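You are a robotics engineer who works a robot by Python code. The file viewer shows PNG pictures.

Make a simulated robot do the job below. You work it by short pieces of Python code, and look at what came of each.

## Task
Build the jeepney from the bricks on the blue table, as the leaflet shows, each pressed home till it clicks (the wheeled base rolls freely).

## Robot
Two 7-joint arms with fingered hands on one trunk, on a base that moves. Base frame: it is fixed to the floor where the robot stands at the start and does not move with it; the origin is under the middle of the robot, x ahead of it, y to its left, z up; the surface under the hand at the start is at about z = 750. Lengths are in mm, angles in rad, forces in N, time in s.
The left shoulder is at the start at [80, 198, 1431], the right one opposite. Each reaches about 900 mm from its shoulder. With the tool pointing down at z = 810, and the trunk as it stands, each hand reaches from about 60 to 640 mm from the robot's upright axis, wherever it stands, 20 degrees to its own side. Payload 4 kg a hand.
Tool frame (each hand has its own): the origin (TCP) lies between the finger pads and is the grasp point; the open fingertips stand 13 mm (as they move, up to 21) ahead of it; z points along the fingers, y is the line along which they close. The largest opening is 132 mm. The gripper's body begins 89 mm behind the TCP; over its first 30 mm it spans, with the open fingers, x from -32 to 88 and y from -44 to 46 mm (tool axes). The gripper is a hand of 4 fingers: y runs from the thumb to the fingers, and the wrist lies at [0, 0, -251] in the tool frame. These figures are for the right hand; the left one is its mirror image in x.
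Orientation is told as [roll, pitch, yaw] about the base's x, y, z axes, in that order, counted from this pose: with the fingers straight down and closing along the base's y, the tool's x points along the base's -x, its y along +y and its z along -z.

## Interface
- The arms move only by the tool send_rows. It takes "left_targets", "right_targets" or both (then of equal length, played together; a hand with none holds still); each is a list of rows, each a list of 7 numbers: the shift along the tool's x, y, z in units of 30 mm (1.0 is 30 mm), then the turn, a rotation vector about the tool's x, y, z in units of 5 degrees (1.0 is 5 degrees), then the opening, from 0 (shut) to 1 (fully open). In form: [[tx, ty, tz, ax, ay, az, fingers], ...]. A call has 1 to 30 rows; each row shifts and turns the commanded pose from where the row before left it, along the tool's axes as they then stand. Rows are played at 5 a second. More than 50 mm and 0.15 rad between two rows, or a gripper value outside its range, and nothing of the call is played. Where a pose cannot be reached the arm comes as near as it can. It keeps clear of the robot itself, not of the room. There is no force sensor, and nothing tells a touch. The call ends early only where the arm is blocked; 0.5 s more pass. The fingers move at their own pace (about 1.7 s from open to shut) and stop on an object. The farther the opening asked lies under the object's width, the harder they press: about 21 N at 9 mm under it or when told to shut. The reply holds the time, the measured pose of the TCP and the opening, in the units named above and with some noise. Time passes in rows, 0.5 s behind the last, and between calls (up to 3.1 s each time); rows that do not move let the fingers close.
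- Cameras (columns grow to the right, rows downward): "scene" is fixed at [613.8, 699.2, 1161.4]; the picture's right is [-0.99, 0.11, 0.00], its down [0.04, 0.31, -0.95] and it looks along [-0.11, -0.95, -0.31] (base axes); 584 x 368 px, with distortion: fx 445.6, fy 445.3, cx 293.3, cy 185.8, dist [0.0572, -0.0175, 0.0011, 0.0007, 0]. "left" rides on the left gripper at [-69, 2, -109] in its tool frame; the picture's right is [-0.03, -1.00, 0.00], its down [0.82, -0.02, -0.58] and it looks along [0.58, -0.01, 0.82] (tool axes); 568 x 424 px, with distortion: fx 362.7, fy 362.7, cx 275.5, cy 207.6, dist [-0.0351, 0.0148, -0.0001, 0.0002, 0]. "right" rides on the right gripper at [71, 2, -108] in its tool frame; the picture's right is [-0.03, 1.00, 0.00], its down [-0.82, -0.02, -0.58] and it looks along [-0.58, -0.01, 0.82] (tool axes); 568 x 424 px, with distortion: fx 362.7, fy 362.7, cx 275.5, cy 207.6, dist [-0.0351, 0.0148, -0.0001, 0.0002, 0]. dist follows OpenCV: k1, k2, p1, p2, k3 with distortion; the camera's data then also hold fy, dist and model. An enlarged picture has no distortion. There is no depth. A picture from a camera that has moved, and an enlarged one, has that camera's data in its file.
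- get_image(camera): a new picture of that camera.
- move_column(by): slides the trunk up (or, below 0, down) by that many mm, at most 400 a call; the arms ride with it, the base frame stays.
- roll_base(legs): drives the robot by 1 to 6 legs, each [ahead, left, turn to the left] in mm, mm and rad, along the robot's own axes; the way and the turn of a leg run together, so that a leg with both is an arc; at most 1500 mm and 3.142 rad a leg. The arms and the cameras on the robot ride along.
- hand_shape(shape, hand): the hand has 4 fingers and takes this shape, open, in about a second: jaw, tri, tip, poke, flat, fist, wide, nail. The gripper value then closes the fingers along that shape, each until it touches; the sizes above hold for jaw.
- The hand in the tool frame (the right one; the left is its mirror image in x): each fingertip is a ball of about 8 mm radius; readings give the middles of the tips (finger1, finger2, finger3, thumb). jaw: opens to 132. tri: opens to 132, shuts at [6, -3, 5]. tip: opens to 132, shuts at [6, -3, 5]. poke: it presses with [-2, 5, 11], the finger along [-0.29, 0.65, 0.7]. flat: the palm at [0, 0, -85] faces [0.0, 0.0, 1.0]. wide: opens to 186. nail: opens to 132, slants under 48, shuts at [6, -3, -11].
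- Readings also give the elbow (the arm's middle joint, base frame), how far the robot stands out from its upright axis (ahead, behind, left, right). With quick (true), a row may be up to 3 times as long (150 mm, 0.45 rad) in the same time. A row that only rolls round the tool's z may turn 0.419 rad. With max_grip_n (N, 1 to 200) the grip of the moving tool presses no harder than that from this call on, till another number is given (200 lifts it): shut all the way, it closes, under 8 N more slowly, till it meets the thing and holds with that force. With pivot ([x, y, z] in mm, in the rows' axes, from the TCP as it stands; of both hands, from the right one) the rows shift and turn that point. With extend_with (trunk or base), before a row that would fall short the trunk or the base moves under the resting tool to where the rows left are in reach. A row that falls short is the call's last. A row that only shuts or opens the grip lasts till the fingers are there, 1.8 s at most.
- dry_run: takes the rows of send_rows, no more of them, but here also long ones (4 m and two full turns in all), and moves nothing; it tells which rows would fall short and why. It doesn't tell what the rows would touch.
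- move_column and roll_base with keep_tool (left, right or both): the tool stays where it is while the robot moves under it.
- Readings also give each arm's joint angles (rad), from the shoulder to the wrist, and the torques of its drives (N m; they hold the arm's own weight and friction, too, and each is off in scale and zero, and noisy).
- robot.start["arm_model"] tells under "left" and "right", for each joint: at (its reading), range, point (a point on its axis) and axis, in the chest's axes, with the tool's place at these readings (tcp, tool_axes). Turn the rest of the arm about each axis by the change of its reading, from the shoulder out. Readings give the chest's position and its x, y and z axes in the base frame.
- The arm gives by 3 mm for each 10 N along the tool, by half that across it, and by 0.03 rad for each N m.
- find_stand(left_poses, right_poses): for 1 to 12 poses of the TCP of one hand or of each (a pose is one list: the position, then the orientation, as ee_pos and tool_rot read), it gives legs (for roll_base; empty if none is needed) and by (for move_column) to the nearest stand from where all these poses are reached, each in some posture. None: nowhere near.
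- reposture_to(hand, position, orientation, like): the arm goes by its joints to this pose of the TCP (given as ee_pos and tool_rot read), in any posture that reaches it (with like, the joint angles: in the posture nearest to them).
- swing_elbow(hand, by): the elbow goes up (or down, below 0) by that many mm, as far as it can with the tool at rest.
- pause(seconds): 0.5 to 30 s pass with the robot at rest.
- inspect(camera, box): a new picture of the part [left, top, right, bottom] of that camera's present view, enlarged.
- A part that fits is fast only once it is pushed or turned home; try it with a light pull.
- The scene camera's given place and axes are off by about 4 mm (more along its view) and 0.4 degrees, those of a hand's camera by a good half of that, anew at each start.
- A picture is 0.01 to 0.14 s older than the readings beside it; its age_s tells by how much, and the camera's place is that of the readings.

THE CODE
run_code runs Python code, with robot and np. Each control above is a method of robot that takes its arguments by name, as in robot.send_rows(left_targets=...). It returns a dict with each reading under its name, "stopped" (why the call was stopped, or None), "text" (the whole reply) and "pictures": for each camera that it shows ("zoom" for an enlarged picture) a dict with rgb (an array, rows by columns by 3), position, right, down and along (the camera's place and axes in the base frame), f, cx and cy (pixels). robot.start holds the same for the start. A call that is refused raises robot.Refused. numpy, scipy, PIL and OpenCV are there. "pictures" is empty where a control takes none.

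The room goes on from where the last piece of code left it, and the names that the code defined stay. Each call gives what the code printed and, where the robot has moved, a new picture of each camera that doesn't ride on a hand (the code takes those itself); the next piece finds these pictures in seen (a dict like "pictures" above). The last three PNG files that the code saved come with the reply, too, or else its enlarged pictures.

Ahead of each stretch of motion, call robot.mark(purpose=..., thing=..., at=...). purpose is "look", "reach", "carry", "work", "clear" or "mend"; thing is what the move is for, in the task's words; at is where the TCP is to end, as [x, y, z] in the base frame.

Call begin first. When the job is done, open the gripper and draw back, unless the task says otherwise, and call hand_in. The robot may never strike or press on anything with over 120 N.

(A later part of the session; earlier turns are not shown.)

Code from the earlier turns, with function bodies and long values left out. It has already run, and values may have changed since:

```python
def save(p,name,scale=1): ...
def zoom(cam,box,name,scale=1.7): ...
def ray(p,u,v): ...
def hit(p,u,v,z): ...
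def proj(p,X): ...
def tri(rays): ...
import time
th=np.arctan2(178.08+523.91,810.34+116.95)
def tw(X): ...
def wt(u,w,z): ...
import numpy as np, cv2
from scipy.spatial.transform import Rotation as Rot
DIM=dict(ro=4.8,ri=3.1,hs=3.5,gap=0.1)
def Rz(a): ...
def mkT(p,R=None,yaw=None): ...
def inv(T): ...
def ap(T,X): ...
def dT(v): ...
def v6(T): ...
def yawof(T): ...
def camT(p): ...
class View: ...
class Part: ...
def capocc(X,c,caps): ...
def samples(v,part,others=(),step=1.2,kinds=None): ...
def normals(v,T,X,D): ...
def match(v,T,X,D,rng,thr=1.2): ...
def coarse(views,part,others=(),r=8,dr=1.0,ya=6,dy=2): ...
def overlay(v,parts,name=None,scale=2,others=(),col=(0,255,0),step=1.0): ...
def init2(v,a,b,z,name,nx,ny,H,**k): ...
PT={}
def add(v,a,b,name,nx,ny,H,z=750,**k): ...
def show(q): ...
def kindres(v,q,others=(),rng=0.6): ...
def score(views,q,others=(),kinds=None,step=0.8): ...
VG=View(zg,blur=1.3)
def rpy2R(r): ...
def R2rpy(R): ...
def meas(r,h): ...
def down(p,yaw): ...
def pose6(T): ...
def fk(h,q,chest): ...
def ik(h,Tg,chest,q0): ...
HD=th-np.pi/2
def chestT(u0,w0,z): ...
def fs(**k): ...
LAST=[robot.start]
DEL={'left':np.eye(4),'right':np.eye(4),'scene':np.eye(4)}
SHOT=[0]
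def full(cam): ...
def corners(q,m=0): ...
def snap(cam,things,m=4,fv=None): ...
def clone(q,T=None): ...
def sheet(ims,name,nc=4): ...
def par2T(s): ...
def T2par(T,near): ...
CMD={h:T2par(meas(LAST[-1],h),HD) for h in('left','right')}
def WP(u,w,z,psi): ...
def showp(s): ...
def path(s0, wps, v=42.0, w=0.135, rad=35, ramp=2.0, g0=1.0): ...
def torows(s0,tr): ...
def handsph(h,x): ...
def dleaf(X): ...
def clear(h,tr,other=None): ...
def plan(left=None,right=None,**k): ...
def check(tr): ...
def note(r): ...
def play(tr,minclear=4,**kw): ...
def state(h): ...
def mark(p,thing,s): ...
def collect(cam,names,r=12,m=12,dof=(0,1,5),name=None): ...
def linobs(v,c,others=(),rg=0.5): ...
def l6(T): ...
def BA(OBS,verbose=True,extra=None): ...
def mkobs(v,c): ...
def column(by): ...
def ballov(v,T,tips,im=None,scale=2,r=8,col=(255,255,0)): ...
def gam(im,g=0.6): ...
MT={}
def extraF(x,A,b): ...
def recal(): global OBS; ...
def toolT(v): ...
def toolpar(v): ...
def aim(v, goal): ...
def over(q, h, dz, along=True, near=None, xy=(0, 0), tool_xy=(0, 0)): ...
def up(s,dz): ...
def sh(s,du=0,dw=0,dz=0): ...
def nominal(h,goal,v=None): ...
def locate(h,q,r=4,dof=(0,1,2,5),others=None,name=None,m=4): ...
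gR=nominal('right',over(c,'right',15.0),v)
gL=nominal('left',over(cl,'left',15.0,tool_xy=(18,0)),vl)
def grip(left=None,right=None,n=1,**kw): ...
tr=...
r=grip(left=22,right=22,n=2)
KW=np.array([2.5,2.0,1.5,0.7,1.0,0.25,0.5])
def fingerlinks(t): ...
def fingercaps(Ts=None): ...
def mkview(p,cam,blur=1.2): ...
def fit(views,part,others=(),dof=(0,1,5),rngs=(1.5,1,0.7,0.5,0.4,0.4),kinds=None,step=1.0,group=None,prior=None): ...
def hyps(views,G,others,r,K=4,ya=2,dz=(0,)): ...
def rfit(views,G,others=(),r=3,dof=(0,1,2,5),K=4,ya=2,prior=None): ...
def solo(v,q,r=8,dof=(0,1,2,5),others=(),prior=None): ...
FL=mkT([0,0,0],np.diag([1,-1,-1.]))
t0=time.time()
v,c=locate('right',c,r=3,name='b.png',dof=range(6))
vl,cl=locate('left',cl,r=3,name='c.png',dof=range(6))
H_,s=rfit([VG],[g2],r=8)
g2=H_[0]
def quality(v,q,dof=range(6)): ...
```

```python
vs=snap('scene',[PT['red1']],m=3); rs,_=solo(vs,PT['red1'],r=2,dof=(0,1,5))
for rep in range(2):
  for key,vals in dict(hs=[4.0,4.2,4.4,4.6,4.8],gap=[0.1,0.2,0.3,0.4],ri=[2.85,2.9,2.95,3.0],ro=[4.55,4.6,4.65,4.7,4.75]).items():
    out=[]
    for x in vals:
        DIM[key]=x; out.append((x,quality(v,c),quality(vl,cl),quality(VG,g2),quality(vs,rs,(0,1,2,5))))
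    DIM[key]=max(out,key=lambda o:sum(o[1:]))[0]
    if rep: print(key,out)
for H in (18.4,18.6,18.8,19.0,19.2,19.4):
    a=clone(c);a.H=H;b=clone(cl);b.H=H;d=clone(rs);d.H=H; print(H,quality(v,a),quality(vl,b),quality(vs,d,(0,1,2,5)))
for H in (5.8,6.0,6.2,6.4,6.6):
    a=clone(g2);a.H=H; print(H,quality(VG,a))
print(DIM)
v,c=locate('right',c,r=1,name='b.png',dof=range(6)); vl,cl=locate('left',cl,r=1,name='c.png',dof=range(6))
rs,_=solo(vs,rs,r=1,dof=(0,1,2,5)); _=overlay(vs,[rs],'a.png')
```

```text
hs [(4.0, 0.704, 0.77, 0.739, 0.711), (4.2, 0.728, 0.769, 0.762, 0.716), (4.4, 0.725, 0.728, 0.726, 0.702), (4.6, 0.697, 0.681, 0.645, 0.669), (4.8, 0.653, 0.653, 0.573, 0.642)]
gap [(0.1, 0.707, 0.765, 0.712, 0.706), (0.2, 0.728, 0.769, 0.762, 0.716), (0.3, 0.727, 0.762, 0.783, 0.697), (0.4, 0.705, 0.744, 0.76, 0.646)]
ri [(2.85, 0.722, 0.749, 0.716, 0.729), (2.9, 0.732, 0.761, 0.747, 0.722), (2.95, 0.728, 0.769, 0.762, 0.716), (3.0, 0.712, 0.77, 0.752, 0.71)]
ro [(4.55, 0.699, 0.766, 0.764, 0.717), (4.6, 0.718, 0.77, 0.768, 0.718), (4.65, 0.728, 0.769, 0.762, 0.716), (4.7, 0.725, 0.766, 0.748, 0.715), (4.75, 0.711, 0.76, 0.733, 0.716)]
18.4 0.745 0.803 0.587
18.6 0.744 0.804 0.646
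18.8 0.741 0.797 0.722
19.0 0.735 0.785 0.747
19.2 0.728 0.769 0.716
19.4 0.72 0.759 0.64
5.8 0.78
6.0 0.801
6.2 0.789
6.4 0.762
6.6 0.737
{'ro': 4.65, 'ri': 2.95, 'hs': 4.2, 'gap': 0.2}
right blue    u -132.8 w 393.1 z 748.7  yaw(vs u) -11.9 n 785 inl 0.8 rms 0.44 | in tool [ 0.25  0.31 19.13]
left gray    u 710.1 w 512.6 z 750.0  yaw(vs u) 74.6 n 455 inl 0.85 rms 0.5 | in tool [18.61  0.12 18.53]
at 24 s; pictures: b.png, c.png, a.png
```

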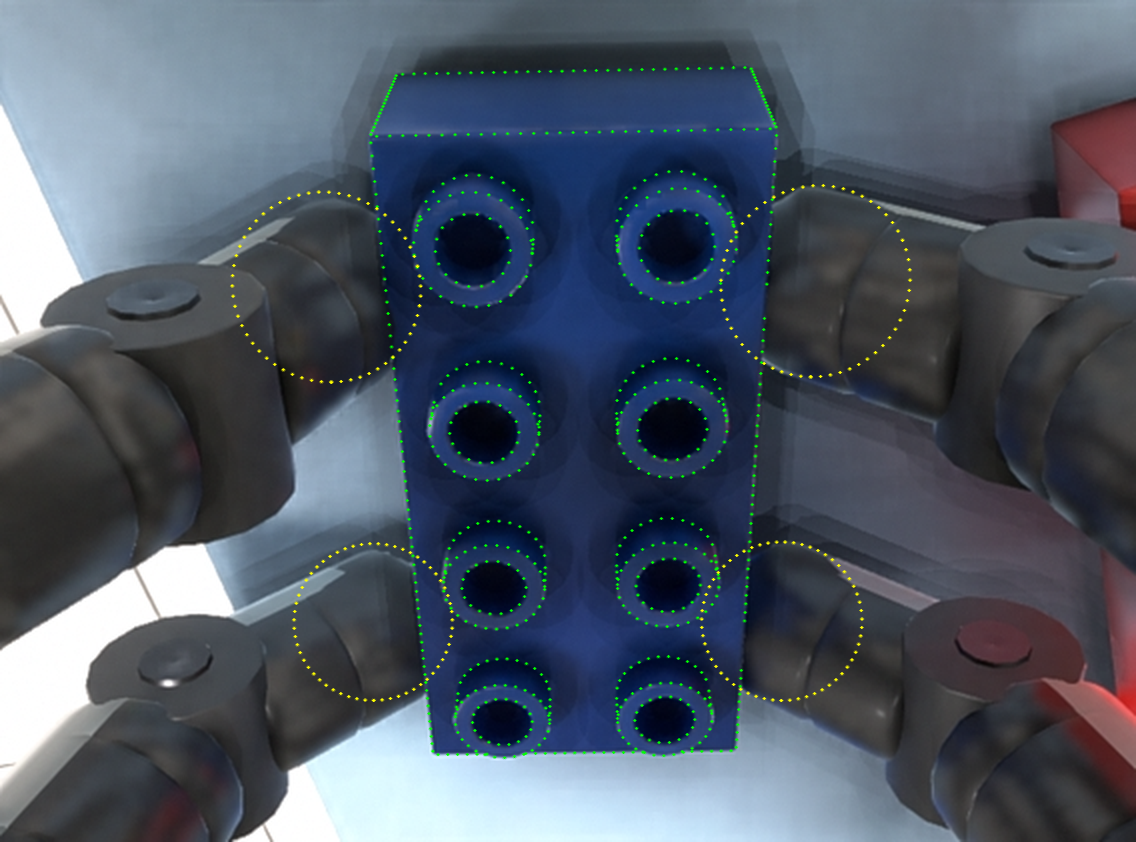

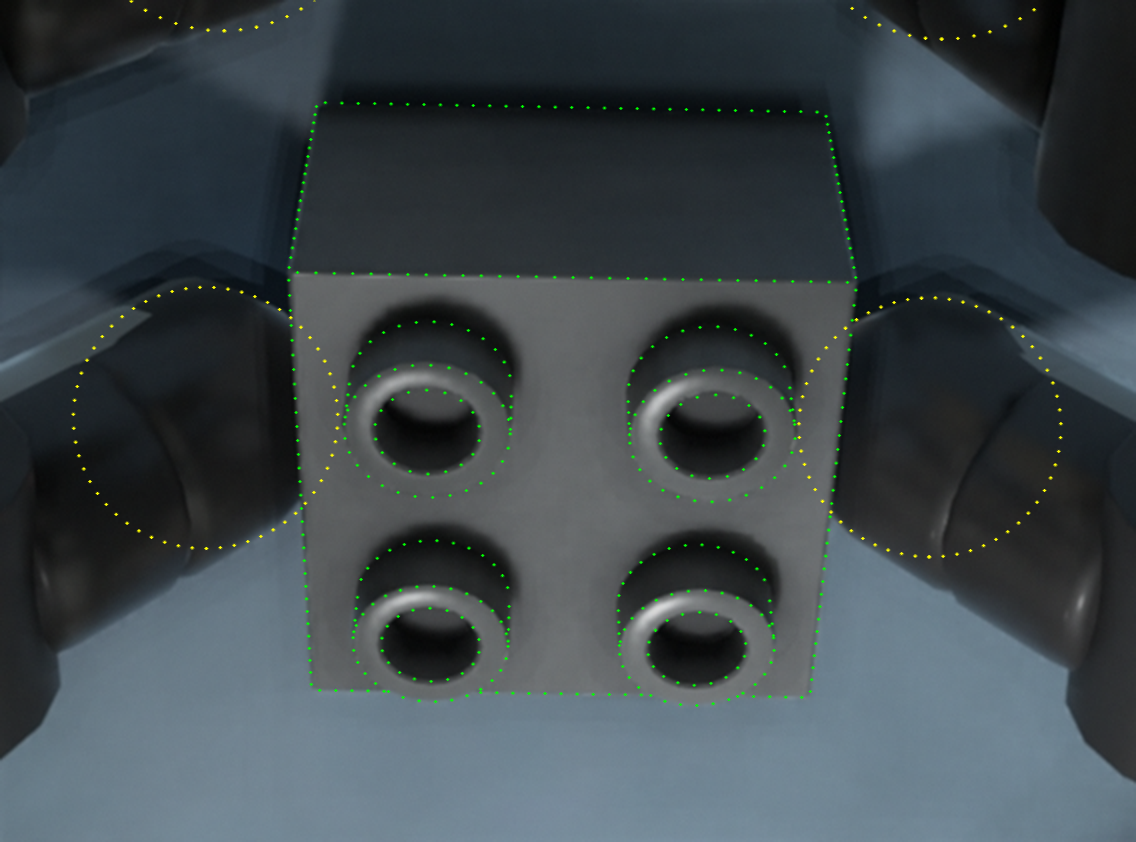

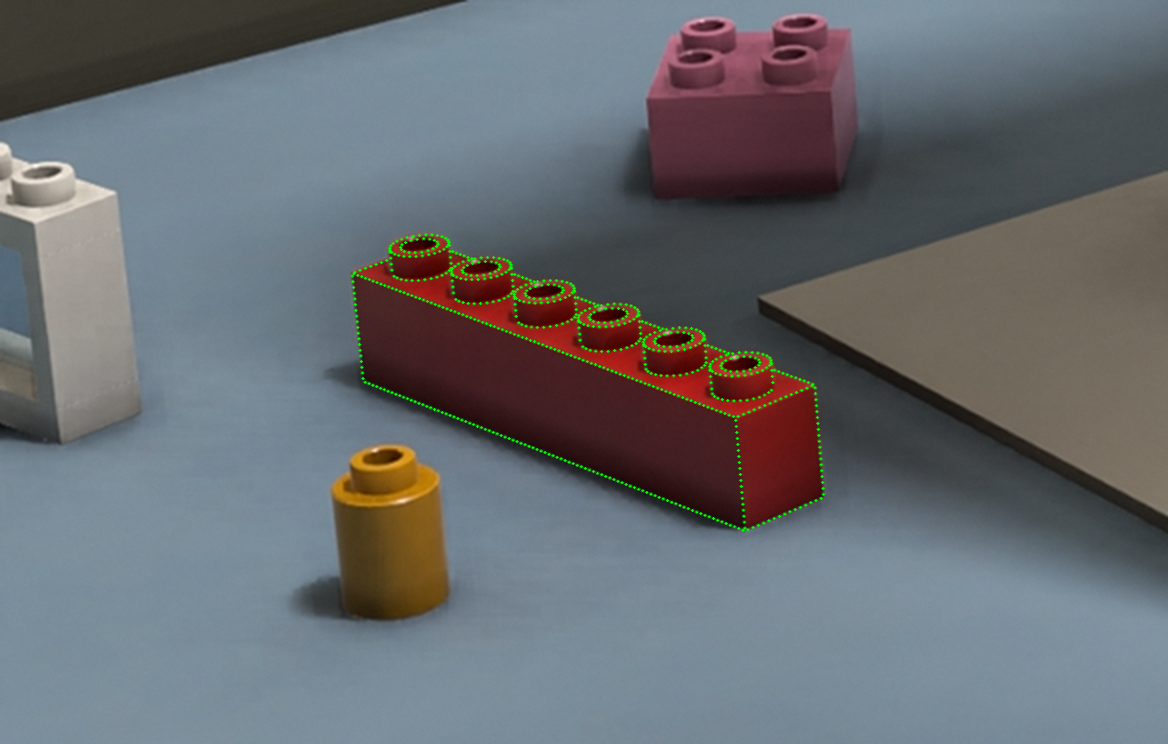

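```python
src=open('vis.py').read()
src=src.replace("line([g*a,-b,H],[g*a,b,H],0); line([-a,g*b,H],[a,g*b,H],0)","line([g*a,-b,H-.17],[g*a,b,H-.17],0); line([-a,g*b,H-.17],[a,g*b,H-.17],0)").replace("circ(0,0,a,H,0)","circ(0,0,a,H-.17,0)")
ns={}; exec(src,ns); ns['DIM']=DIM; Part.edges=ns['Part'].edges; DIM.update(hs=4.03)
def _occl(s,Xw,cw,m=-0.12,_f=ns['Part'].occl): return _f(s,Xw,cw,-0.25 if m<0 else m)
Part.occl=_occl
z0=9.6
def tg(x,y,z,yaw=0): return mkT([x,y,z0+z],yaw=np.radians(yaw))
SLOT=dict(blue=tg(32,0,0,90),gray=tg(64,0,0),redN=tg(-32,24,0),redF=tg(-32,-24,0),roundN=tg(72,24,0),roundF=tg(72,-24,0),rp=tg(64,0,19.2),yp24=tg(32,0,19.2,90),
  y16N=tg(-32,24,19.2),y16F=tg(-32,-24,19.2),screen=tg(40,0,25.6,90),w2N=tg(0,24,25.6),w2F=tg(0,-24,25.6),w4N=tg(-48,24,25.6),w4F=tg(-48,-24,25.6),
  greenR=tg(-48,0,64),greenF=tg(16,0,64),brown=tg(-32,0,70.4),orange=tg(40,0,70.4,90))
BUILT={}   # name -> pose in the base's frame
HOLD={}    # hand -> (name, pose in tool)
def assembly(TB=None):
    TB=PT['base'].T if TB is None else TB
    return [clone(PT['base'],TB)]+[clone(PT[n],TB@T) for n,T in BUILT.items()]
def setbase(TB):
    PT['base'].T=TB.copy()
    for n,T in BUILT.items(): PT[n].T=TB@T
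def hold(h,v,c): HOLD[h]=(c.name,inv(toolT(v))@c.T); PT[c.name].T=c.T.copy()
def updheld():
    for h,(n,T) in HOLD.items(): PT[n].T=toolT(full(h))@T
def toolfor(h,slot,dz,psi,TB=None):
    n,Th=HOLD[h]; q=PT[n]; TB=PT['base'].T if TB is None else TB; best=None
    for k in range(4):
        if q.nx!=q.ny and k%2: continue
        s=T2par(TB@SLOT[slot]@mkT([0,0,dz],yaw=k*np.pi/2)@inv(Th),HD+np.radians(psi))
        if best is None or abs(s[3]-HD-np.radians(psi))<abs(best[3]-HD-np.radians(psi)): best=s
    return best
v,c=locate('right',c,r=1,dof=range(6)); hold('right',v,c); vl,cl=locate('left',cl,r=1,dof=range(6)); hold('left',vl,cl)
g=toolfor('right','blue',14,0); g[4:]=0; g=nominal('right',g,v); print(showp(g))
a=CMD['right']; t=tw(g[:3])
PARK=WP(800,430,870,90)
tr=plan(right=[(up(a,80),dict(v=25,r=30)),(np.r_[wt(t[0]-30,t[1],852),g[3:]],dict(r=30)),(g,dict(v=15))],left=[(up(CMD['left'],45),dict(v=20,r=25)),PARK])
check(tr)
mark('carry','blue 2x4 brick',g)
r=play(tr); updheld()
save(full('right').p,'r.png',2); save(full('left').p,'l.png',2)
```

```text
right blue    u -132.8 w 393.1 z 748.9  yaw(vs u) -11.9 n 789 inl 0.8 rms 0.43 | in tool [ 0.27  0.3  18.93]
left gray    u 710.1 w 512.6 z 750.2  yaw(vs u) 74.5 n 459 inl 0.86 rms 0.5 | in tool [18.61  0.13 18.35]
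u 587.1 w 423.8 z 812.2 psi 0.0 tilt 0.00 0.00
left 25 rows; clearance leaflet/other hand (np.float64(245.2), np.float64(109.7))
right 25 rows; clearance leaflet/other hand (np.float64(90.9), np.float64(109.7))
every row is in reach
left fingertips at the last pose, as now bent (base frame): [[898.0, 168.0, 868.0], [868.0, 149.0, 867.0], [894.0, 113.0, 867.0], [921.0, 138.0, 868.0]]
right fingertips at the last pose, as now bent (base frame): [[730.0, 44.0, 810.0], [752.0, 15.0, 810.0], [719.0, -10.0, 809.0], [697.0, 19.0, 809.0]]
STOPPED stopped in row 7 (right hand): the arm was blocked (arm near the robot's body); the commanded pose is now the measured one
clock: 25.6
left_ee_pos: [893.7, 93.8, 850.9]
left_tool_rot: [-0.006, 0.001, 0.534]
left_gripper_width: 24.2
left_shape: tip
left_fingertips: [[-18.0, 19.0, 4.6], [17.1, 20.9, 5.8], [18.2, -21.1, 4.9], [-18.1, -19.1, 5.0]]
left_joint angles: [0.745, -0.11, 0.346, 1.667, 2.211, 2.436, -1.798]
left_joint torques: [0.37, 8.52, 8.74, 5.08, -0.01, -0.08, -0.05]
left_elbow: [593.5, 152.9, 1035.0]
right_ee_pos: [165.0, -372.9, 847.9]
right_tool_rot: [-0.006, -0.004, -2.59]
right_gripper_width: 28.9
right_shape: jaw
right_fingertips: [[17.7, 20.9, 4.3], [-18.1, 20.2, 4.0], [-18.0, -21.2, 5.3], [18.2, -21.1, 4.6]]
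right_joint angles: [0.86, -0.634, 0.976, 1.424, 0.77, -2.203, 0.014]
right_joint torques: [-0.04, 5.26, 10.69, 7.76, -0.22, 0.08, 0.05]
right_elbow: [228.0, -71.0, 1076.1]
left joints allow a turn about the tool's z of: [1.222, -4.712]
right joints allow a turn about the tool's z of: [2.269, -3.142]
trunk travel left (down, up): [-768.0, 72.0]
robot x, y, heading: [337.2, 104.6, -0.919]
stands out: [409.0, 275.0, 533.0, 477.0]
chest position: [337.0, 101.1, 1358.8]
chest axes: [[0.6049, -0.7963, -0.0022], [0.7963, 0.6049, 0.0012], [0.0004, -0.0025, 1.0]]
stopped in row 7 (right hand): the arm was blocked (arm near the robot's body); the commanded pose is now the measured one
Traceback (most recent call last):
  File "code32", line 37, in <module>
    r=play(tr); updheld()
  File "code16", line 80, in play
    if r['stopped']: print('STOPPED',r['stopped']); print(r['text']); raise RuntimeError('stopped')
                                                                      ^^^^^^^^^^^^^^^^^^^^^^^^^^^^^
RuntimeError: stopped
at 26 s; pictures: scene, 171_zoom.png, 173_zoom.png
```

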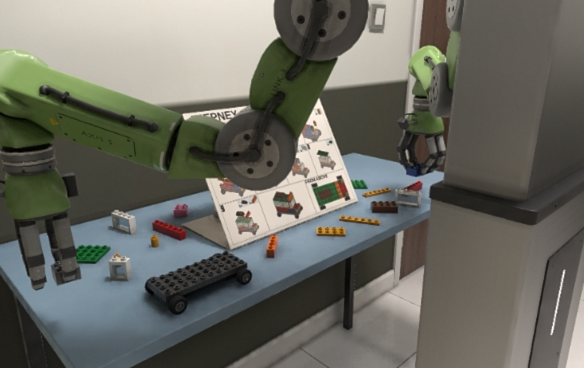

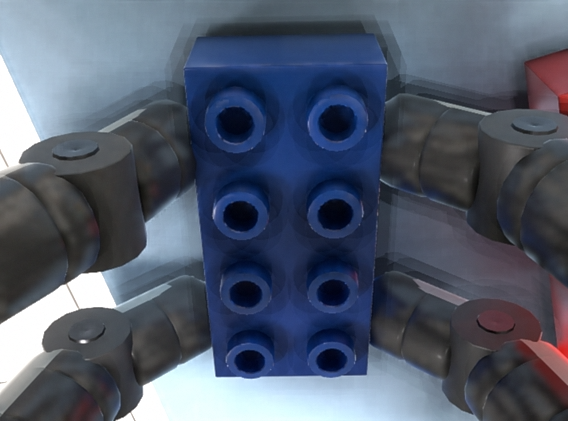

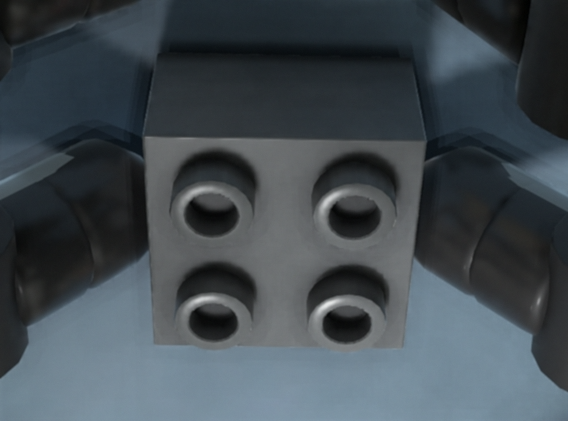

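```python
def resync(hs=('left','right')):
    for h in hs: CMD[h]=T2par(meas(LAST[-1],h),CMD[h][3]); state(h)
CMD['right'][3]=HD+np.radians(-95); resync()
r=LAST[-1]
def chest(r): return mkT(r['chest position'],np.array(r['chest axes']).T)
def armpts(h,r=None):
    r=r or LAST[-1]; return np.array([tw(p) for p in fk(h,np.array(r[h+'_joint angles']),chest(r))[1]])
print(armpts('right').round()); print(armpts('left').round())
for k in (0,1,2,4): print(k,armpts('right',LAST[k])[2:4].round().tolist(),LAST[k]['right_joint angles'])
# column outline from the scene camera
fv=full('scene')
for uv in [(430,184),(438,182),(424,230),(418,340),(535,218),(548,225),(447,100)]:
    o,d=fv.ray(*uv); o=tw(o); d=tw(d); print(uv,[ (o+d*(w-o[1])/d[1]).round().tolist() for w in (200,120,40)])
save(fv.p,'a.png',2)
```

```text
t 25.6 left u 769.2 w 464.6 z 850.9 psi 83.5 tilt -0.33 -0.13 | err [0. 0. 0. 0. 0. 0.] open 24.2 q7 -1.80 chest 1359
t 25.6 right u -93.5 w 396.9 z 847.9 psi -95.5 tilt 0.17 0.38 | err [0. 0. 0. 0. 0. 0.] open 28.9 q7 0.01 chest 1359
[[ 133.  201. 1459.]
 [ 133.  201. 1359.]
 [ 209.  136. 1224.]
 [ 140.  195. 1077.]
 [  63.  262. 1061.]
 [ -91.  395. 1101.]
 [ -92.  395. 1031.]]
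[[ 528.  201. 1459.]
 [ 528.  201. 1359.]
 [ 516.  187. 1192.]
 [ 566.  241. 1037.]
 [ 637.  318. 1035.]
 [ 770.  462. 1103.]
 [ 770.  462. 1033.]]
0 [[-91.0, 100.0, 1305.0], [-67.0, 173.0, 1152.0]] [0.597, -0.728, 0.983, 1.66, 0.96, -2.468, -1.206]
1 [[193.0, 112.0, 1298.0], [151.0, 174.0, 1143.0]] [0.597, -0.689, 0.929, 1.703, 1.009, -2.532, -1.157]
2 [[175.0, 174.0, 1270.0], [78.0, 233.0, 1141.0]] [1.025, -0.293, 0.803, 1.438, 1.018, -2.543, -1.578]
4 [[176.0, 175.0, 1202.0], [85.0, 231.0, 1067.0]] [1.019, -0.3, 0.757, 1.203, 0.684, -2.046, -0.244]
(430, 184) [[203.0, 200.0, 912.0], [351.0, 120.0, 963.0], [498.0, 40.0, 1015.0]]
(438, 182) [[174.0, 200.0, 910.0], [328.0, 120.0, 962.0], [481.0, 40.0, 1013.0]]
(424, 230) [[208.0, 200.0, 823.0], [355.0, 120.0, 893.0], [501.0, 40.0, 962.0]]
(418, 340) [[192.0, 200.0, 572.0], [341.0, 120.0, 694.0], [491.0, 40.0, 815.0]]
(535, 218) [[-404.0, 200.0, 677.0], [-132.0, 120.0, 776.0], [141.0, 40.0, 876.0]]
(548, 225) [[-535.0, 200.0, 617.0], [-235.0, 120.0, 729.0], [64.0, 40.0, 841.0]]
(447, 100) [[174.0, 200.0, 1061.0], [328.0, 120.0, 1081.0], [481.0, 40.0, 1102.0]]
at 26 s; pictures: a.png
```

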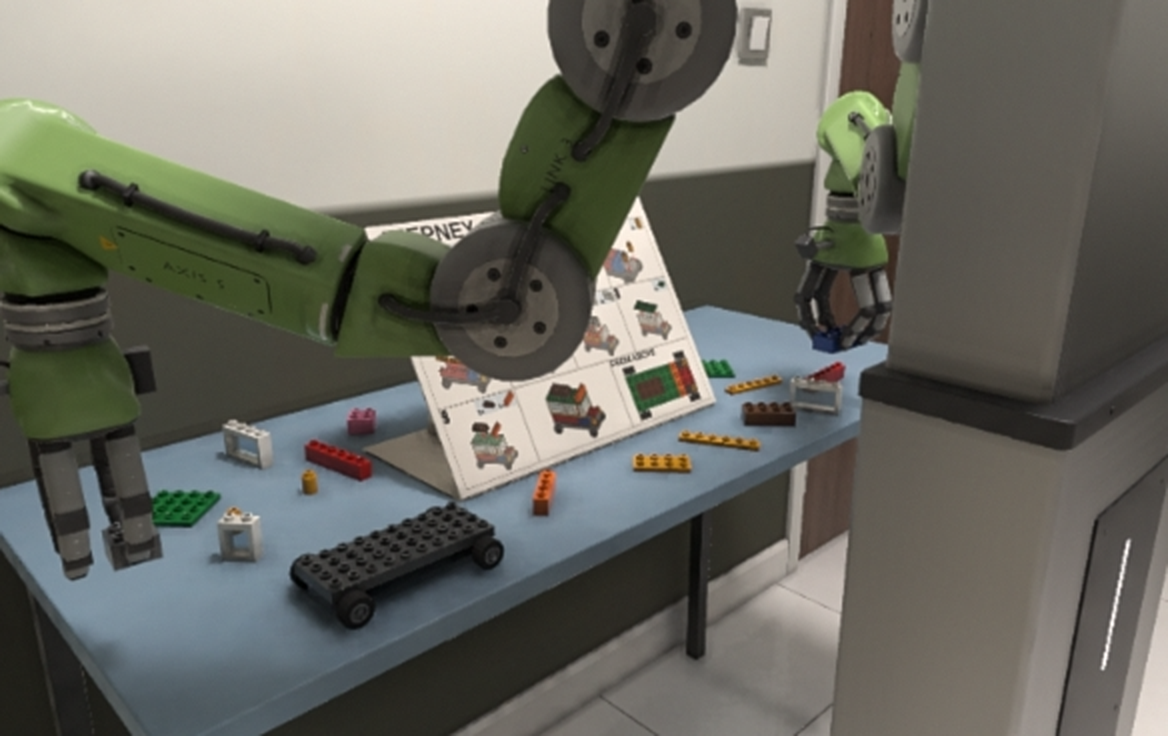

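```python
mark('mend','blue 2x4 brick (lower the elbow to clear the trunk)',CMD['right'])
r=robot.swing_elbow(hand='right',by=-52); note(r); print(r['stopped'],r['right_joint angles'],r['right_elbow']); state('right'); state('left')
print(armpts('right').round())
updheld()
g=toolfor('right','blue',14,0); g[4:]=0; g=nominal('right',g); t=tw(g[:3]); print(showp(g))
tr=plan(right=[(WP(130,470,852,-65),dict(r=90)),(np.r_[wt(t[0]-30,t[1],852),g[3:]],dict(r=30)),(g,dict(v=15))],left=[PARK],v=38)
check(tr)
```

```text
None [0.862, -0.522, 0.78, 1.574, 0.841, -2.313, 0.084] [230.0, -71.3, 1057.0]
t 27.2 right u -94.5 w 394.4 z 848.8 psi -95.5 tilt 0.14 0.42 | err [-0.99 -2.5   0.9  -0.   -0.03  0.05] open 28.9 q7 0.08 chest 1356
t 27.2 left u 769.8 w 463.3 z 850.5 psi 83.4 tilt -0.47 -0.21 | err [ 0.61 -1.3  -0.4  -0.06 -0.15 -0.09] open 23.8 q7 -1.78 chest 1356
[[ 135.  200. 1456.]
 [ 135.  200. 1356.]
 [ 198.  145. 1211.]
 [ 139.  196. 1058.]
 [  60.  264. 1048.]
 [ -91.  394. 1102.]
 [ -92.  394. 1032.]]
u 588.3 w 425.5 z 811.4 psi 0.0 tilt 0.00 0.00
left 23 rows; clearance leaflet/other hand (np.float64(314.0), np.float64(108.4))
right 23 rows; clearance leaflet/other hand (np.float64(50.1), np.float64(108.4))
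every row is in reach
left fingertips at the last pose, as now bent (base frame): [[900.0, 167.0, 864.0], [870.0, 147.0, 863.0], [896.0, 113.0, 863.0], [923.0, 137.0, 864.0]]
right fingertips at the last pose, as now bent (base frame): [[730.0, 44.0, 806.0], [752.0, 15.0, 806.0], [718.0, -10.0, 805.0], [697.0, 19.0, 805.0]]
at 27 s; pictures: scene
```

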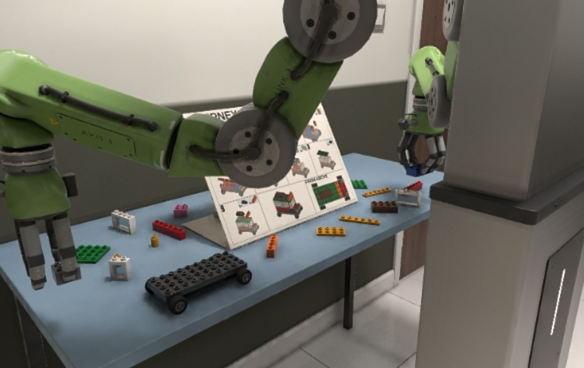

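```python
tr=plan(right=[(WP(-40,480,850,-85),dict(r=50,v=30)),(WP(150,480,850,-60),dict(r=60,v=34)),(np.r_[wt(t[0]-30,t[1],850),g[3:]],dict(r=30)),(g,dict(v=15))],left=[PARK],v=42)
check(tr)
mark('carry','blue 2x4 brick',g)
r=play(tr); updheld(); print(r['right_joint angles'],r['left_joint angles'])
save(full('right').p,'r.png',2); save(full('left').p,'l.png',2)
```

```text
left 24 rows; clearance leaflet/other hand (np.float64(314.3), np.float64(108.4))
right 24 rows; clearance leaflet/other hand (np.float64(35.2), np.float64(108.4))
every row is in reach
left fingertips at the last pose, as now bent (base frame): [[900.0, 167.0, 864.0], [870.0, 147.0, 863.0], [896.0, 113.0, 863.0], [923.0, 136.0, 864.0]]
right fingertips at the last pose, as now bent (base frame): [[730.0, 45.0, 806.0], [751.0, 16.0, 806.0], [718.0, -9.0, 805.0], [696.0, 19.0, 805.0]]
t 33.2 left u 801.9 w 429.1 z 868.9 psi 89.5 tilt 0.02 -0.13 | err [ 1.94 -0.88 -1.1  -0.46  0.02 -0.13] open 23.8 q7 -1.88 chest 1352
t 33.2 right u 588.6 w 423.5 z 810.6 psi -0.1 tilt -0.25 -0.05 | err [ 0.33 -2.03 -0.84 -0.08 -0.25 -0.05] open 28.9 q7 0.15 chest 1352
[-1.117, 0.33, 0.463, 0.77, 0.604, -1.895, 0.155] [0.869, -0.218, 0.576, 1.587, 2.138, 2.524, -1.88]
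at 33 s; pictures: scene, r.png, l.png
```

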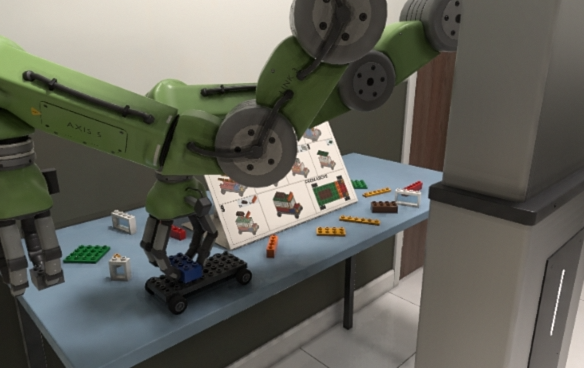

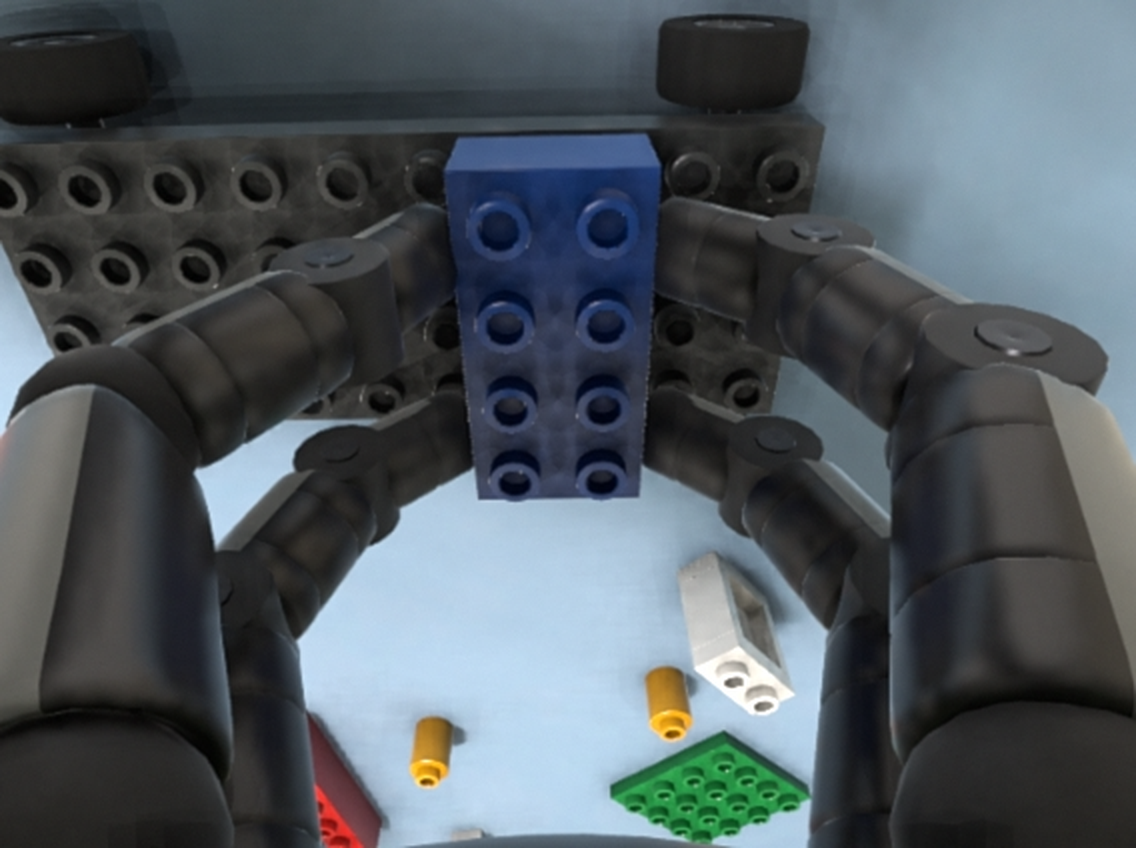

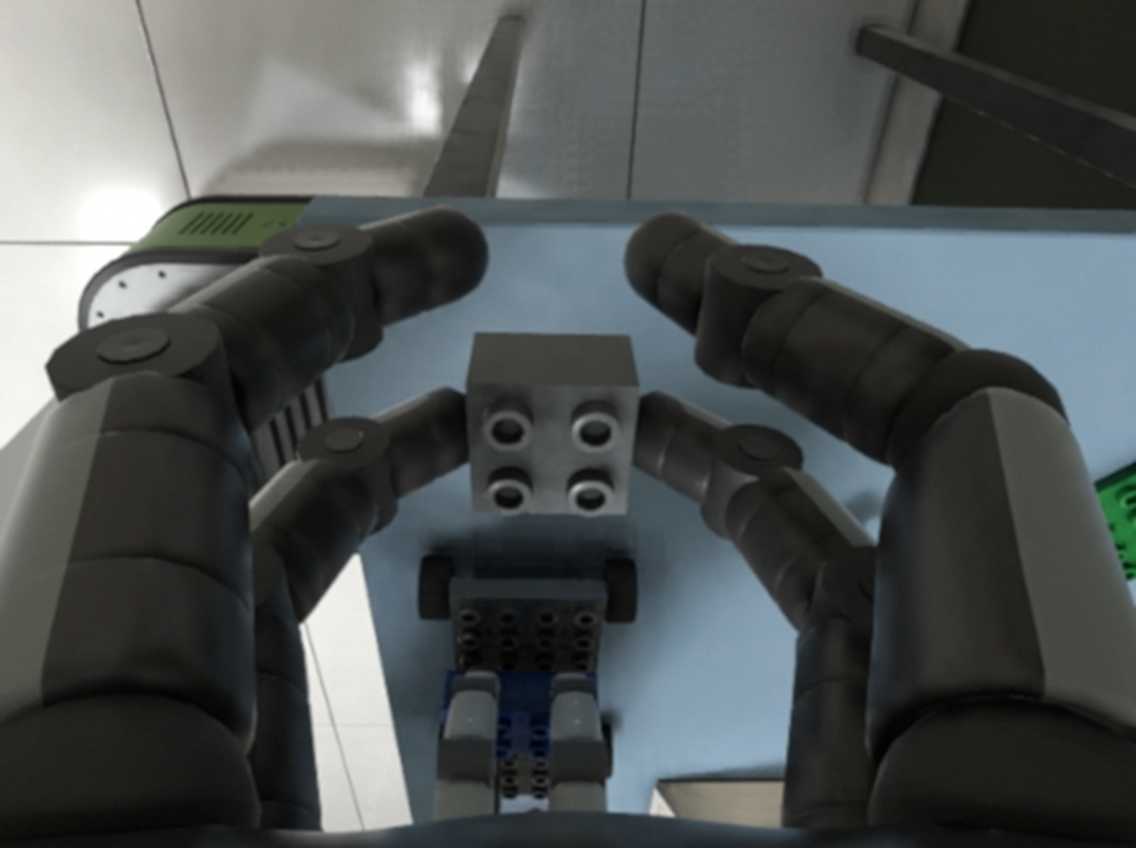

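```python
def sloterr(TB,T,slot,q):
    best=None
    for k in range(4):
        if q.nx!=q.ny and k%2: continue
        S=TB@SLOT[slot]@mkT([0,0,0],yaw=k*np.pi/2); E=T@inv(S)
        rv=np.degrees(TB[:3,:3].T@Rot.from_matrix(E[:3,:3]).as_rotvec()); d=TB[:3,:3].T@(T[:3,3]-S[:3,3])
        if best is None or abs(rv[2])<abs(best[5]): best=np.r_[d,rv]
    return best
def loose(ex=()): return [q for n,q in PT.items() if n!='base' and n not in BUILT and n not in ex]
def measure(cam,name,slot,r=3,rp=2,img=None,adof=range(6),pdof=range(6),commit=True,ya=1):
    # relative pose of part `name` to its slot, seen by one camera
    fv=full(cam); q=PT[name]; G=assembly()
    va=snap(cam,G+[q],m=3,fv=fv); vp=snap(cam,[q],m=14 if cam!='scene' else 20,fv=fv); V=[va,vp]
    H,s=rfit([va],G,loose(),r=r,dof=(0,1,2,5),K=3,ya=ya)
    c,sp=solo(vp,q,r=rp,dof=(0,1,2,5),others=loose()+H)
    sp=fit(V,c,loose()+H,dof=[d for d in pdof if not(q.rnd and d==5)],rngs=(0.7,0.5,0.4,0.3),prior=[5,5,5,2,2,3])
    s=fit(V,H[0],loose([name])+[c],dof=adof,rngs=(0.6,0.5,0.4,0.3),group=H[1:],prior=[5,5,5,.4,.4,2])
    e=sloterr(H[0].T,c.T,slot,q)
    print('%-5s %s vs %s: dxyz'%(cam,name,slot),e[:3],'rot',e[3:],'| q %.2f/%.2f n %d/%d'%(sp['inl'],s['inl'],sp['n'],s['n']),'| base u %.1f w %.1f z %.1f yaw %.2f'%(*tw(H[0].T[:3,3]),np.degrees(yawof(H[0].T)-th)),'tilt',np.degrees(l6(mkT([0,0,0],yaw=-yawof(H[0].T))@H[0].T)[3:5]))
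    if img: overlay(vp,H+[c],img,others=loose([name]))
    if commit:
        setbase(H[0].T); PT[name].T=c.T.copy()
        if cam in HOLD and HOLD[cam][0]==name: HOLD[cam]=(name,inv(toolT(vp))@c.T); print('      in tool',v6(HOLD[cam][1]@FL))
    return vp,e
t0=time.time()
_=measure('scene','blue','blue',r=4,rp=4,img='a.png',commit=False)
vp,e=measure('right','blue','blue',r=4,img='b.png'); print(time.time()-t0)
```

```text
Traceback (most recent call last):
  File "code36", line 27, in <module>
    _=measure('scene','blue','blue',r=4,rp=4,img='a.png',commit=False)
  File "code36", line 17, in measure
    sp=fit(V,c,loose()+H,dof=[d for d in pdof if not(q.rnd and d==5)],rngs=(0.7,0.5,0.4,0.3),prior=[5,5,5,2,2,3])
  File "code29", line 33, in fit
    r=res(part.T); w0=np.concatenate([m[4] for m in M]); s=np.concatenate([np.full(len(m[4]),m[5]) for m in M])
  File "code29", line 32, in <lambda>
    res=lambda T:np.concatenate([((v.proj(ap(T,X))-t)*n).sum(1) for v,X,t,n,*_ in M])
                 ~~~~~~~~~~~~~~^^^^^^^^^^^^^^^^^^^^^^^^^^^^^^^^^^^^^^^^^^^^^^^^^^^^^^
ValueError: need at least one array to concatenate
at 33 s; pictures: 192_zoom.png, 193_zoom.png
```

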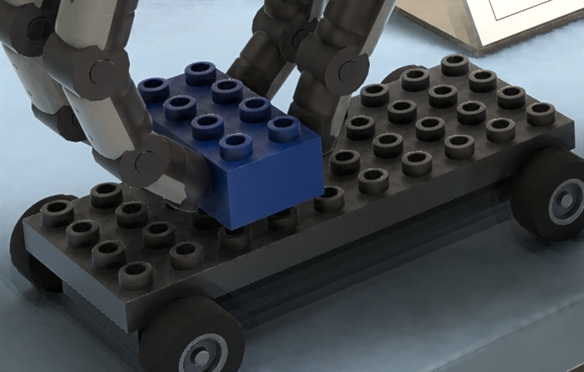

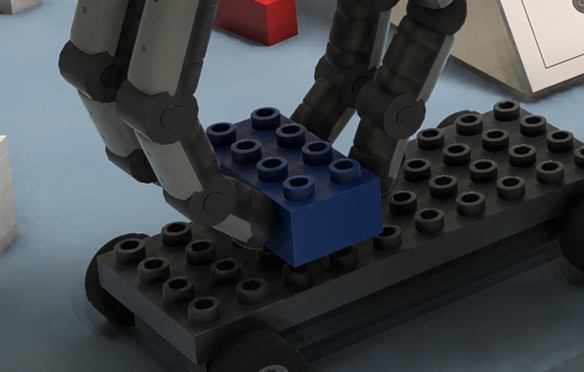

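```python
fv=full('scene'); q=PT['blue']; print(show(q)); G=assembly()
va=snap('scene',G+[q],m=3,fv=fv); vp=snap('scene',[q],m=20,fv=fv)
H,s=rfit([va],G,loose(),r=4,dof=(0,1,2,5),K=3,ya=1); print(show(H[0]),s)
c,sp=solo(vp,q,r=4,dof=(0,1,2,5),others=loose()+H); print(show(c),sp)
overlay(vp,[H[0],c],'a.png'); print(len(samples(vp,c,H)[0]),len(samples(vp,c,[o for o in loose() if o.name!='blue']+H)[0]))
```

```text
blue    u 587.1 w 420.3 z 791.2  yaw(vs u) 89.4
base    u 559.9 w 422.1 z 771.1  yaw(vs u) -0.6 {'n': 2231, 'inl': 0.74, 'rms': 0.44, 'sd': array([0.11, 0.2 , 0.12, 0.03])}
blue    u 593.3 w 415.5 z 795.9  yaw(vs u) 89.7 {'n': 306, 'inl': 0.56, 'rms': 0.55, 'sd': array([1.77, 0.99, 1.18, 0.18])}
220 220
at 33 s; pictures: a.png
```

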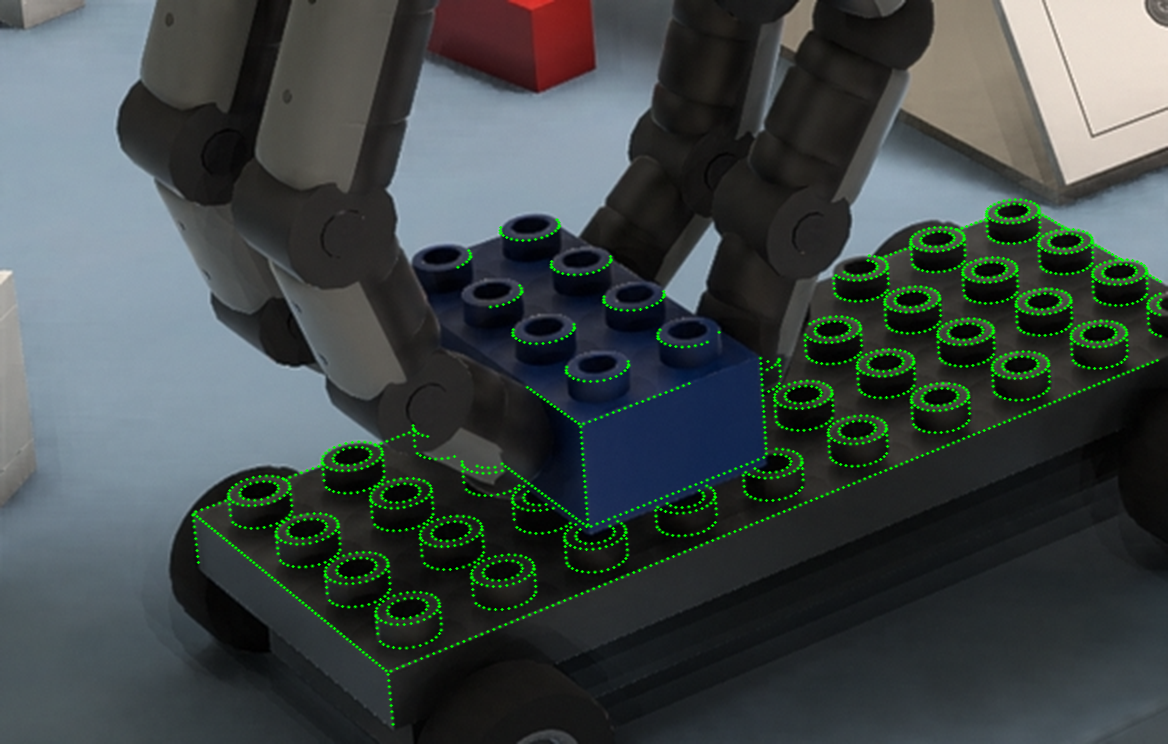

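```python
def orth(T):
    T=T.copy(); u,s,vt=np.linalg.svd(T[:3,:3]); T[:3,:3]=u@vt; return T
print(np.linalg.svd(PT['blue'].T[:3,:3])[1]-1)
_fit0=fit
def fit(views,part,*a,**k):
    part.T=orth(part.T)
    for q in (k.get('group') or []): q.T=orth(q.T)
    return _fit0(views,part,*a,**k)
def clone(q,T=None): return Part(q.name,q.nx,q.ny,q.H,orth(q.T if T is None else T),q.rnd,q.bottom)
for q in PT.values(): q.T=orth(q.T)
for h in HOLD: HOLD[h]=(HOLD[h][0],orth(HOLD[h][1]))
def solo(v,q,r=8,dof=(0,1,2,5),others=(),prior=(8,8,3,3,3,5)):
    H,s=rfit([v],[q],others,r,dof,prior=prior); return H[0],s
updheld()
t0=time.time()
vp,e=measure('right','blue','blue',r=4,img='b.png'); print(time.time()-t0)
_=measure('scene','blue','blue',r=4,rp=4,img='a.png',commit=False)
```

```text
[-0. -0. -0.]
right blue vs blue: dxyz [-1.44  1.82 10.84] rot [-0.56 -0.14  0.2 ] | q 0.83/0.75 n 1574/2167 | base u 556.5 w 421.5 z 771.1 yaw -0.70 tilt [0.2  0.12]
      in tool [ 0.4   0.37 18.62 -0.11 -0.06  0.41]
10.096694469451904
scene blue vs blue: dxyz [-0.86  3.08 11.36] rot [-0.57 -0.07  0.14] | q 0.77/0.74 n 1364/4388 | base u 560.1 w 421.8 z 771.3 yaw -0.59 tilt [ 0.13 -0.02]
at 33 s; pictures: b.png, a.png
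```

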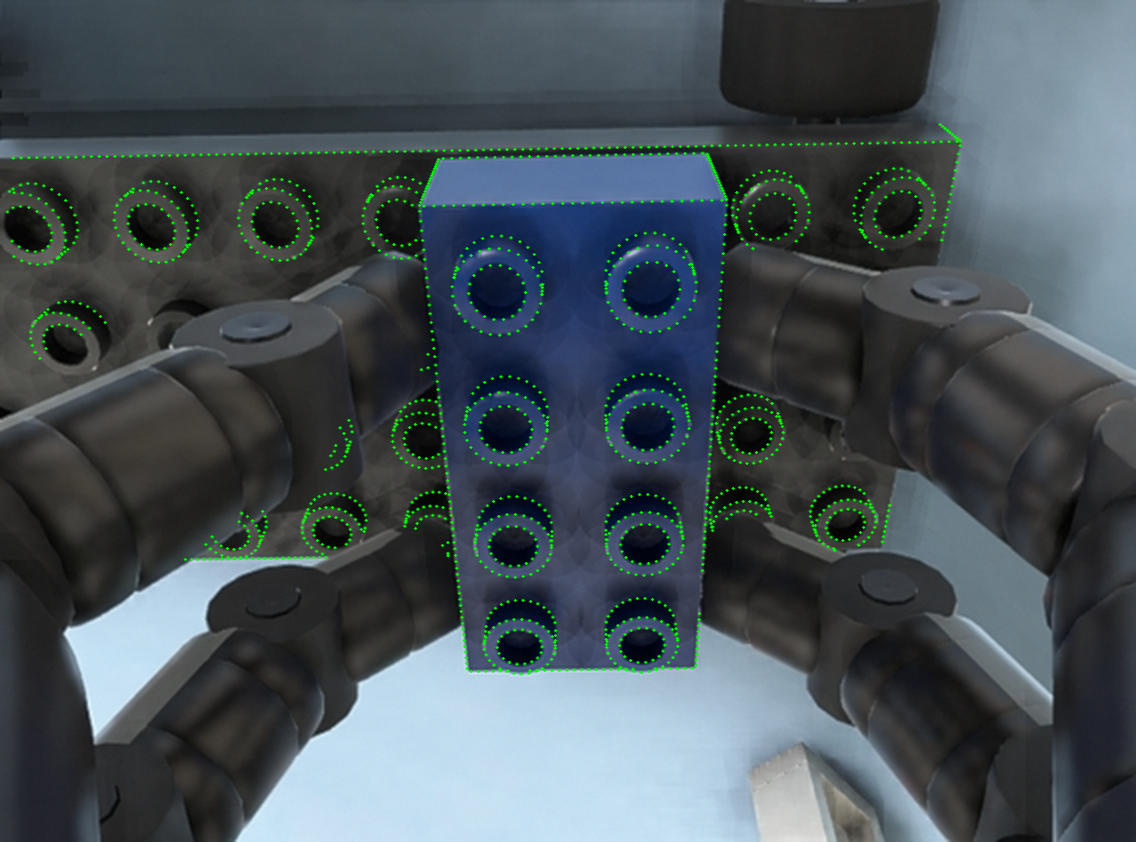

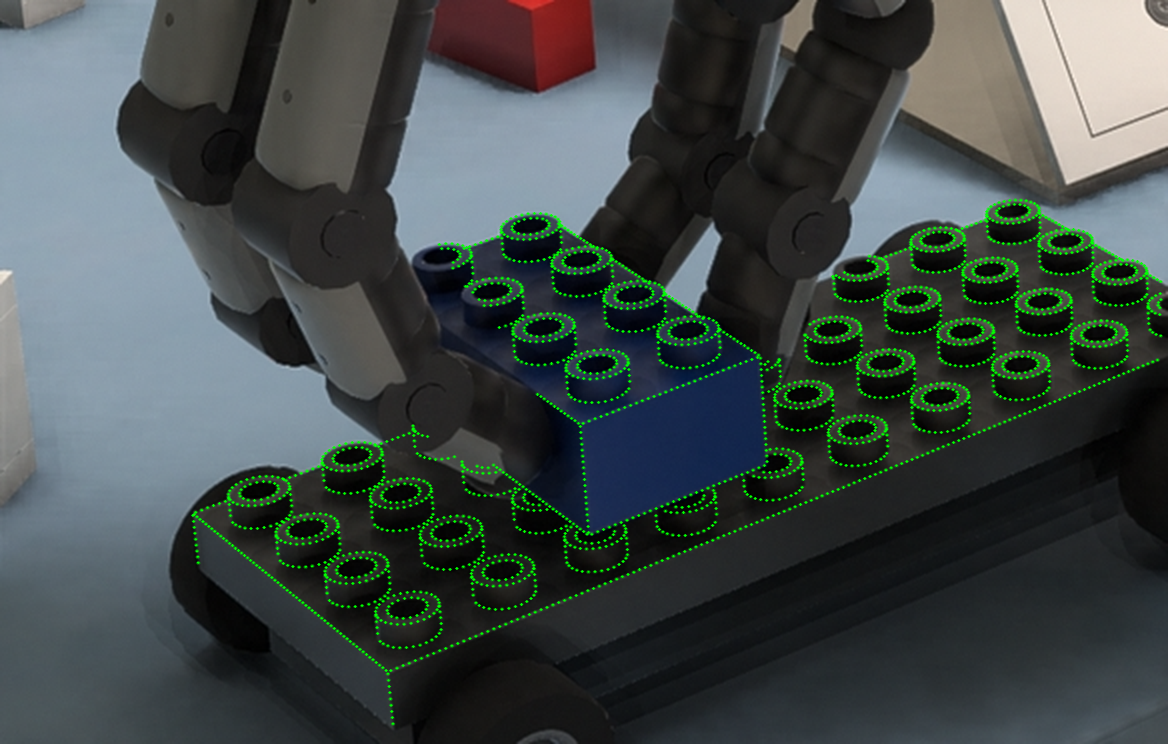

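```python
def fused(h,name,slot,cams=None,r=2,rp=1.5,imgs=('b.png','a.png'),pdof=range(6),quiet=False,ya=1):
    # h: camera whose frame is used; the others are registered to the assembly
    cams=cams or [h,'scene']; q=PT[name]; V=[]; VP=[]; c=None
    for cam in cams:
        fv=full(cam); G=assembly(); qq=q if c is None else c
        va=snap(cam,G+[qq],m=3,fv=fv); vp=snap(cam,[qq],m=14 if cam!='scene' else 20,fv=fv)
        H,s=rfit([va],G,loose(),r=r if cam==h else 5,dof=(0,1,2,5),K=3,ya=ya,prior=[8,8,3,3,3,5])
        if c is None:
            c,sp=solo(vp,q,r=rp,dof=(0,1,2,5),others=loose()+H)
            s=fit([va,vp],H[0],loose([name])+[c],dof=range(6),rngs=(0.6,0.5,0.4,0.3),group=H[1:],prior=[5,5,5,.3,.3,2])
            fit([va,vp],c,loose()+H,dof=[d for d in pdof if not(q.rnd and d==5)],rngs=(0.7,0.5,0.4,0.3),prior=[5,5,5,2,2,3])
            setbase(H[0].T); e0=sloterr(H[0].T,c.T,slot,q)
        else:
            D=H[0].T@inv(PT['base'].T)
            s=fit([va,vp],H[0],loose([name])+[clone(c,D@c.T)],dof=range(6),rngs=(0.6,0.5,0.4,0.3),group=H[1:],prior=[5,5,5,.3,.3,2])
            D=PT['base'].T@inv(H[0].T)
            for x in(va,vp): x.T=orth(D@x.T)
        if not quiet: print('   %s: assembly q %.2f n %d  u %.1f w %.1f z %.1f yaw %.2f tilt'%(cam,s['inl'],s['n'],*tw(H[0].T[:3,3]),np.degrees(yawof(H[0].T)-th)),np.degrees(l6(mkT([0,0,0],yaw=-yawof(H[0].T))@H[0].T)[3:5]))
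        V+=[va,vp]; VP.append(vp)
    A=assembly(); sp=fit(V,c,loose()+A,dof=[d for d in pdof if not(q.rnd and d==5)],rngs=(0.7,0.5,0.4,0.3),prior=[5,5,5,2,2,3])
    e=sloterr(PT['base'].T,c.T,slot,q); PT[name].T=orth(c.T)
    print('%s vs %s: dxyz'%(name,slot),e[:3],'rot',e[3:],'q %.2f'%sp['inl'],'| first camera alone',e0)
    if h in HOLD and HOLD[h][0]==name: HOLD[h]=(name,orth(inv(toolT(VP[0]))@c.T)); print('      in tool',v6(HOLD[h][1]@FL))
    for x,n in zip(VP,imgs):
        if n: overlay(x,A+[c],n,others=loose([name]),step=1.5)
    return VP[0],e
def align(h,v,slot,dz,gain=1.0):
    g=toolfor(h,slot,dz,np.degrees(CMD[h][3]-HD)); s=aim(v,g); s[4:]=CMD[h][4:]+gain*(s[4:]-CMD[h][4:]); return s
vp,e=fused('right','blue','blue')
g=align('right',vp,'blue',5.3); print(showp(CMD['right']),'->',showp(g))
r=play(plan(right=[(g,dict(v=4))])); updheld()
vp,e=fused('right','blue','blue'); print(r['right_joint torques'])
```

```text
right: assembly q 0.76 n 2174  u 556.5 w 421.5 z 771.1 yaw -0.71 tilt [0.23 0.13]
   scene: assembly q 0.74 n 4404  u 560.1 w 421.8 z 771.2 yaw -0.59 tilt [ 0.13 -0.02]
blue vs blue: dxyz [-1.47  1.77 10.73] rot [-0.67 -0.09  0.2 ] q 0.79 | first camera alone [-1.44  1.84 10.84 -0.58 -0.15  0.23]
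      in tool [ 0.36  0.34 18.72 -0.05 -0.14  0.42]
u 588.3 w 425.5 z 811.4 psi 0.0 tilt 0.00 0.00 -> u 589.7 w 427.5 z 806.0 psi -0.2 tilt 0.48 0.47
t 34.3 right u 590.4 w 424.6 z 804.6 psi -0.0 tilt 0.40 0.52 | err [ 0.67 -2.91 -1.39  0.18 -0.09  0.05] open 28.9 q7 0.14 chest 1352
   right: assembly q 0.74 n 1980  u 557.6 w 421.5 z 771.1 yaw -0.73 tilt [0.25 0.13]
   scene: assembly q 0.75 n 4008  u 560.0 w 421.8 z 771.2 yaw -0.62 tilt [ 0.18 -0.02]
blue vs blue: dxyz [-0.38  0.18  5.13] rot [0.13 0.01 0.21] q 0.79 | first camera alone [-0.35  0.26  5.28  0.25 -0.05  0.25]
      in tool [ 0.34  0.34 18.77 -0.06 -0.16  0.42]
[0.17, 15.69, 13.06, 8.04, -0.15, 0.02, 0.02]
at 34 s; pictures: scene, b.png, a.png
```

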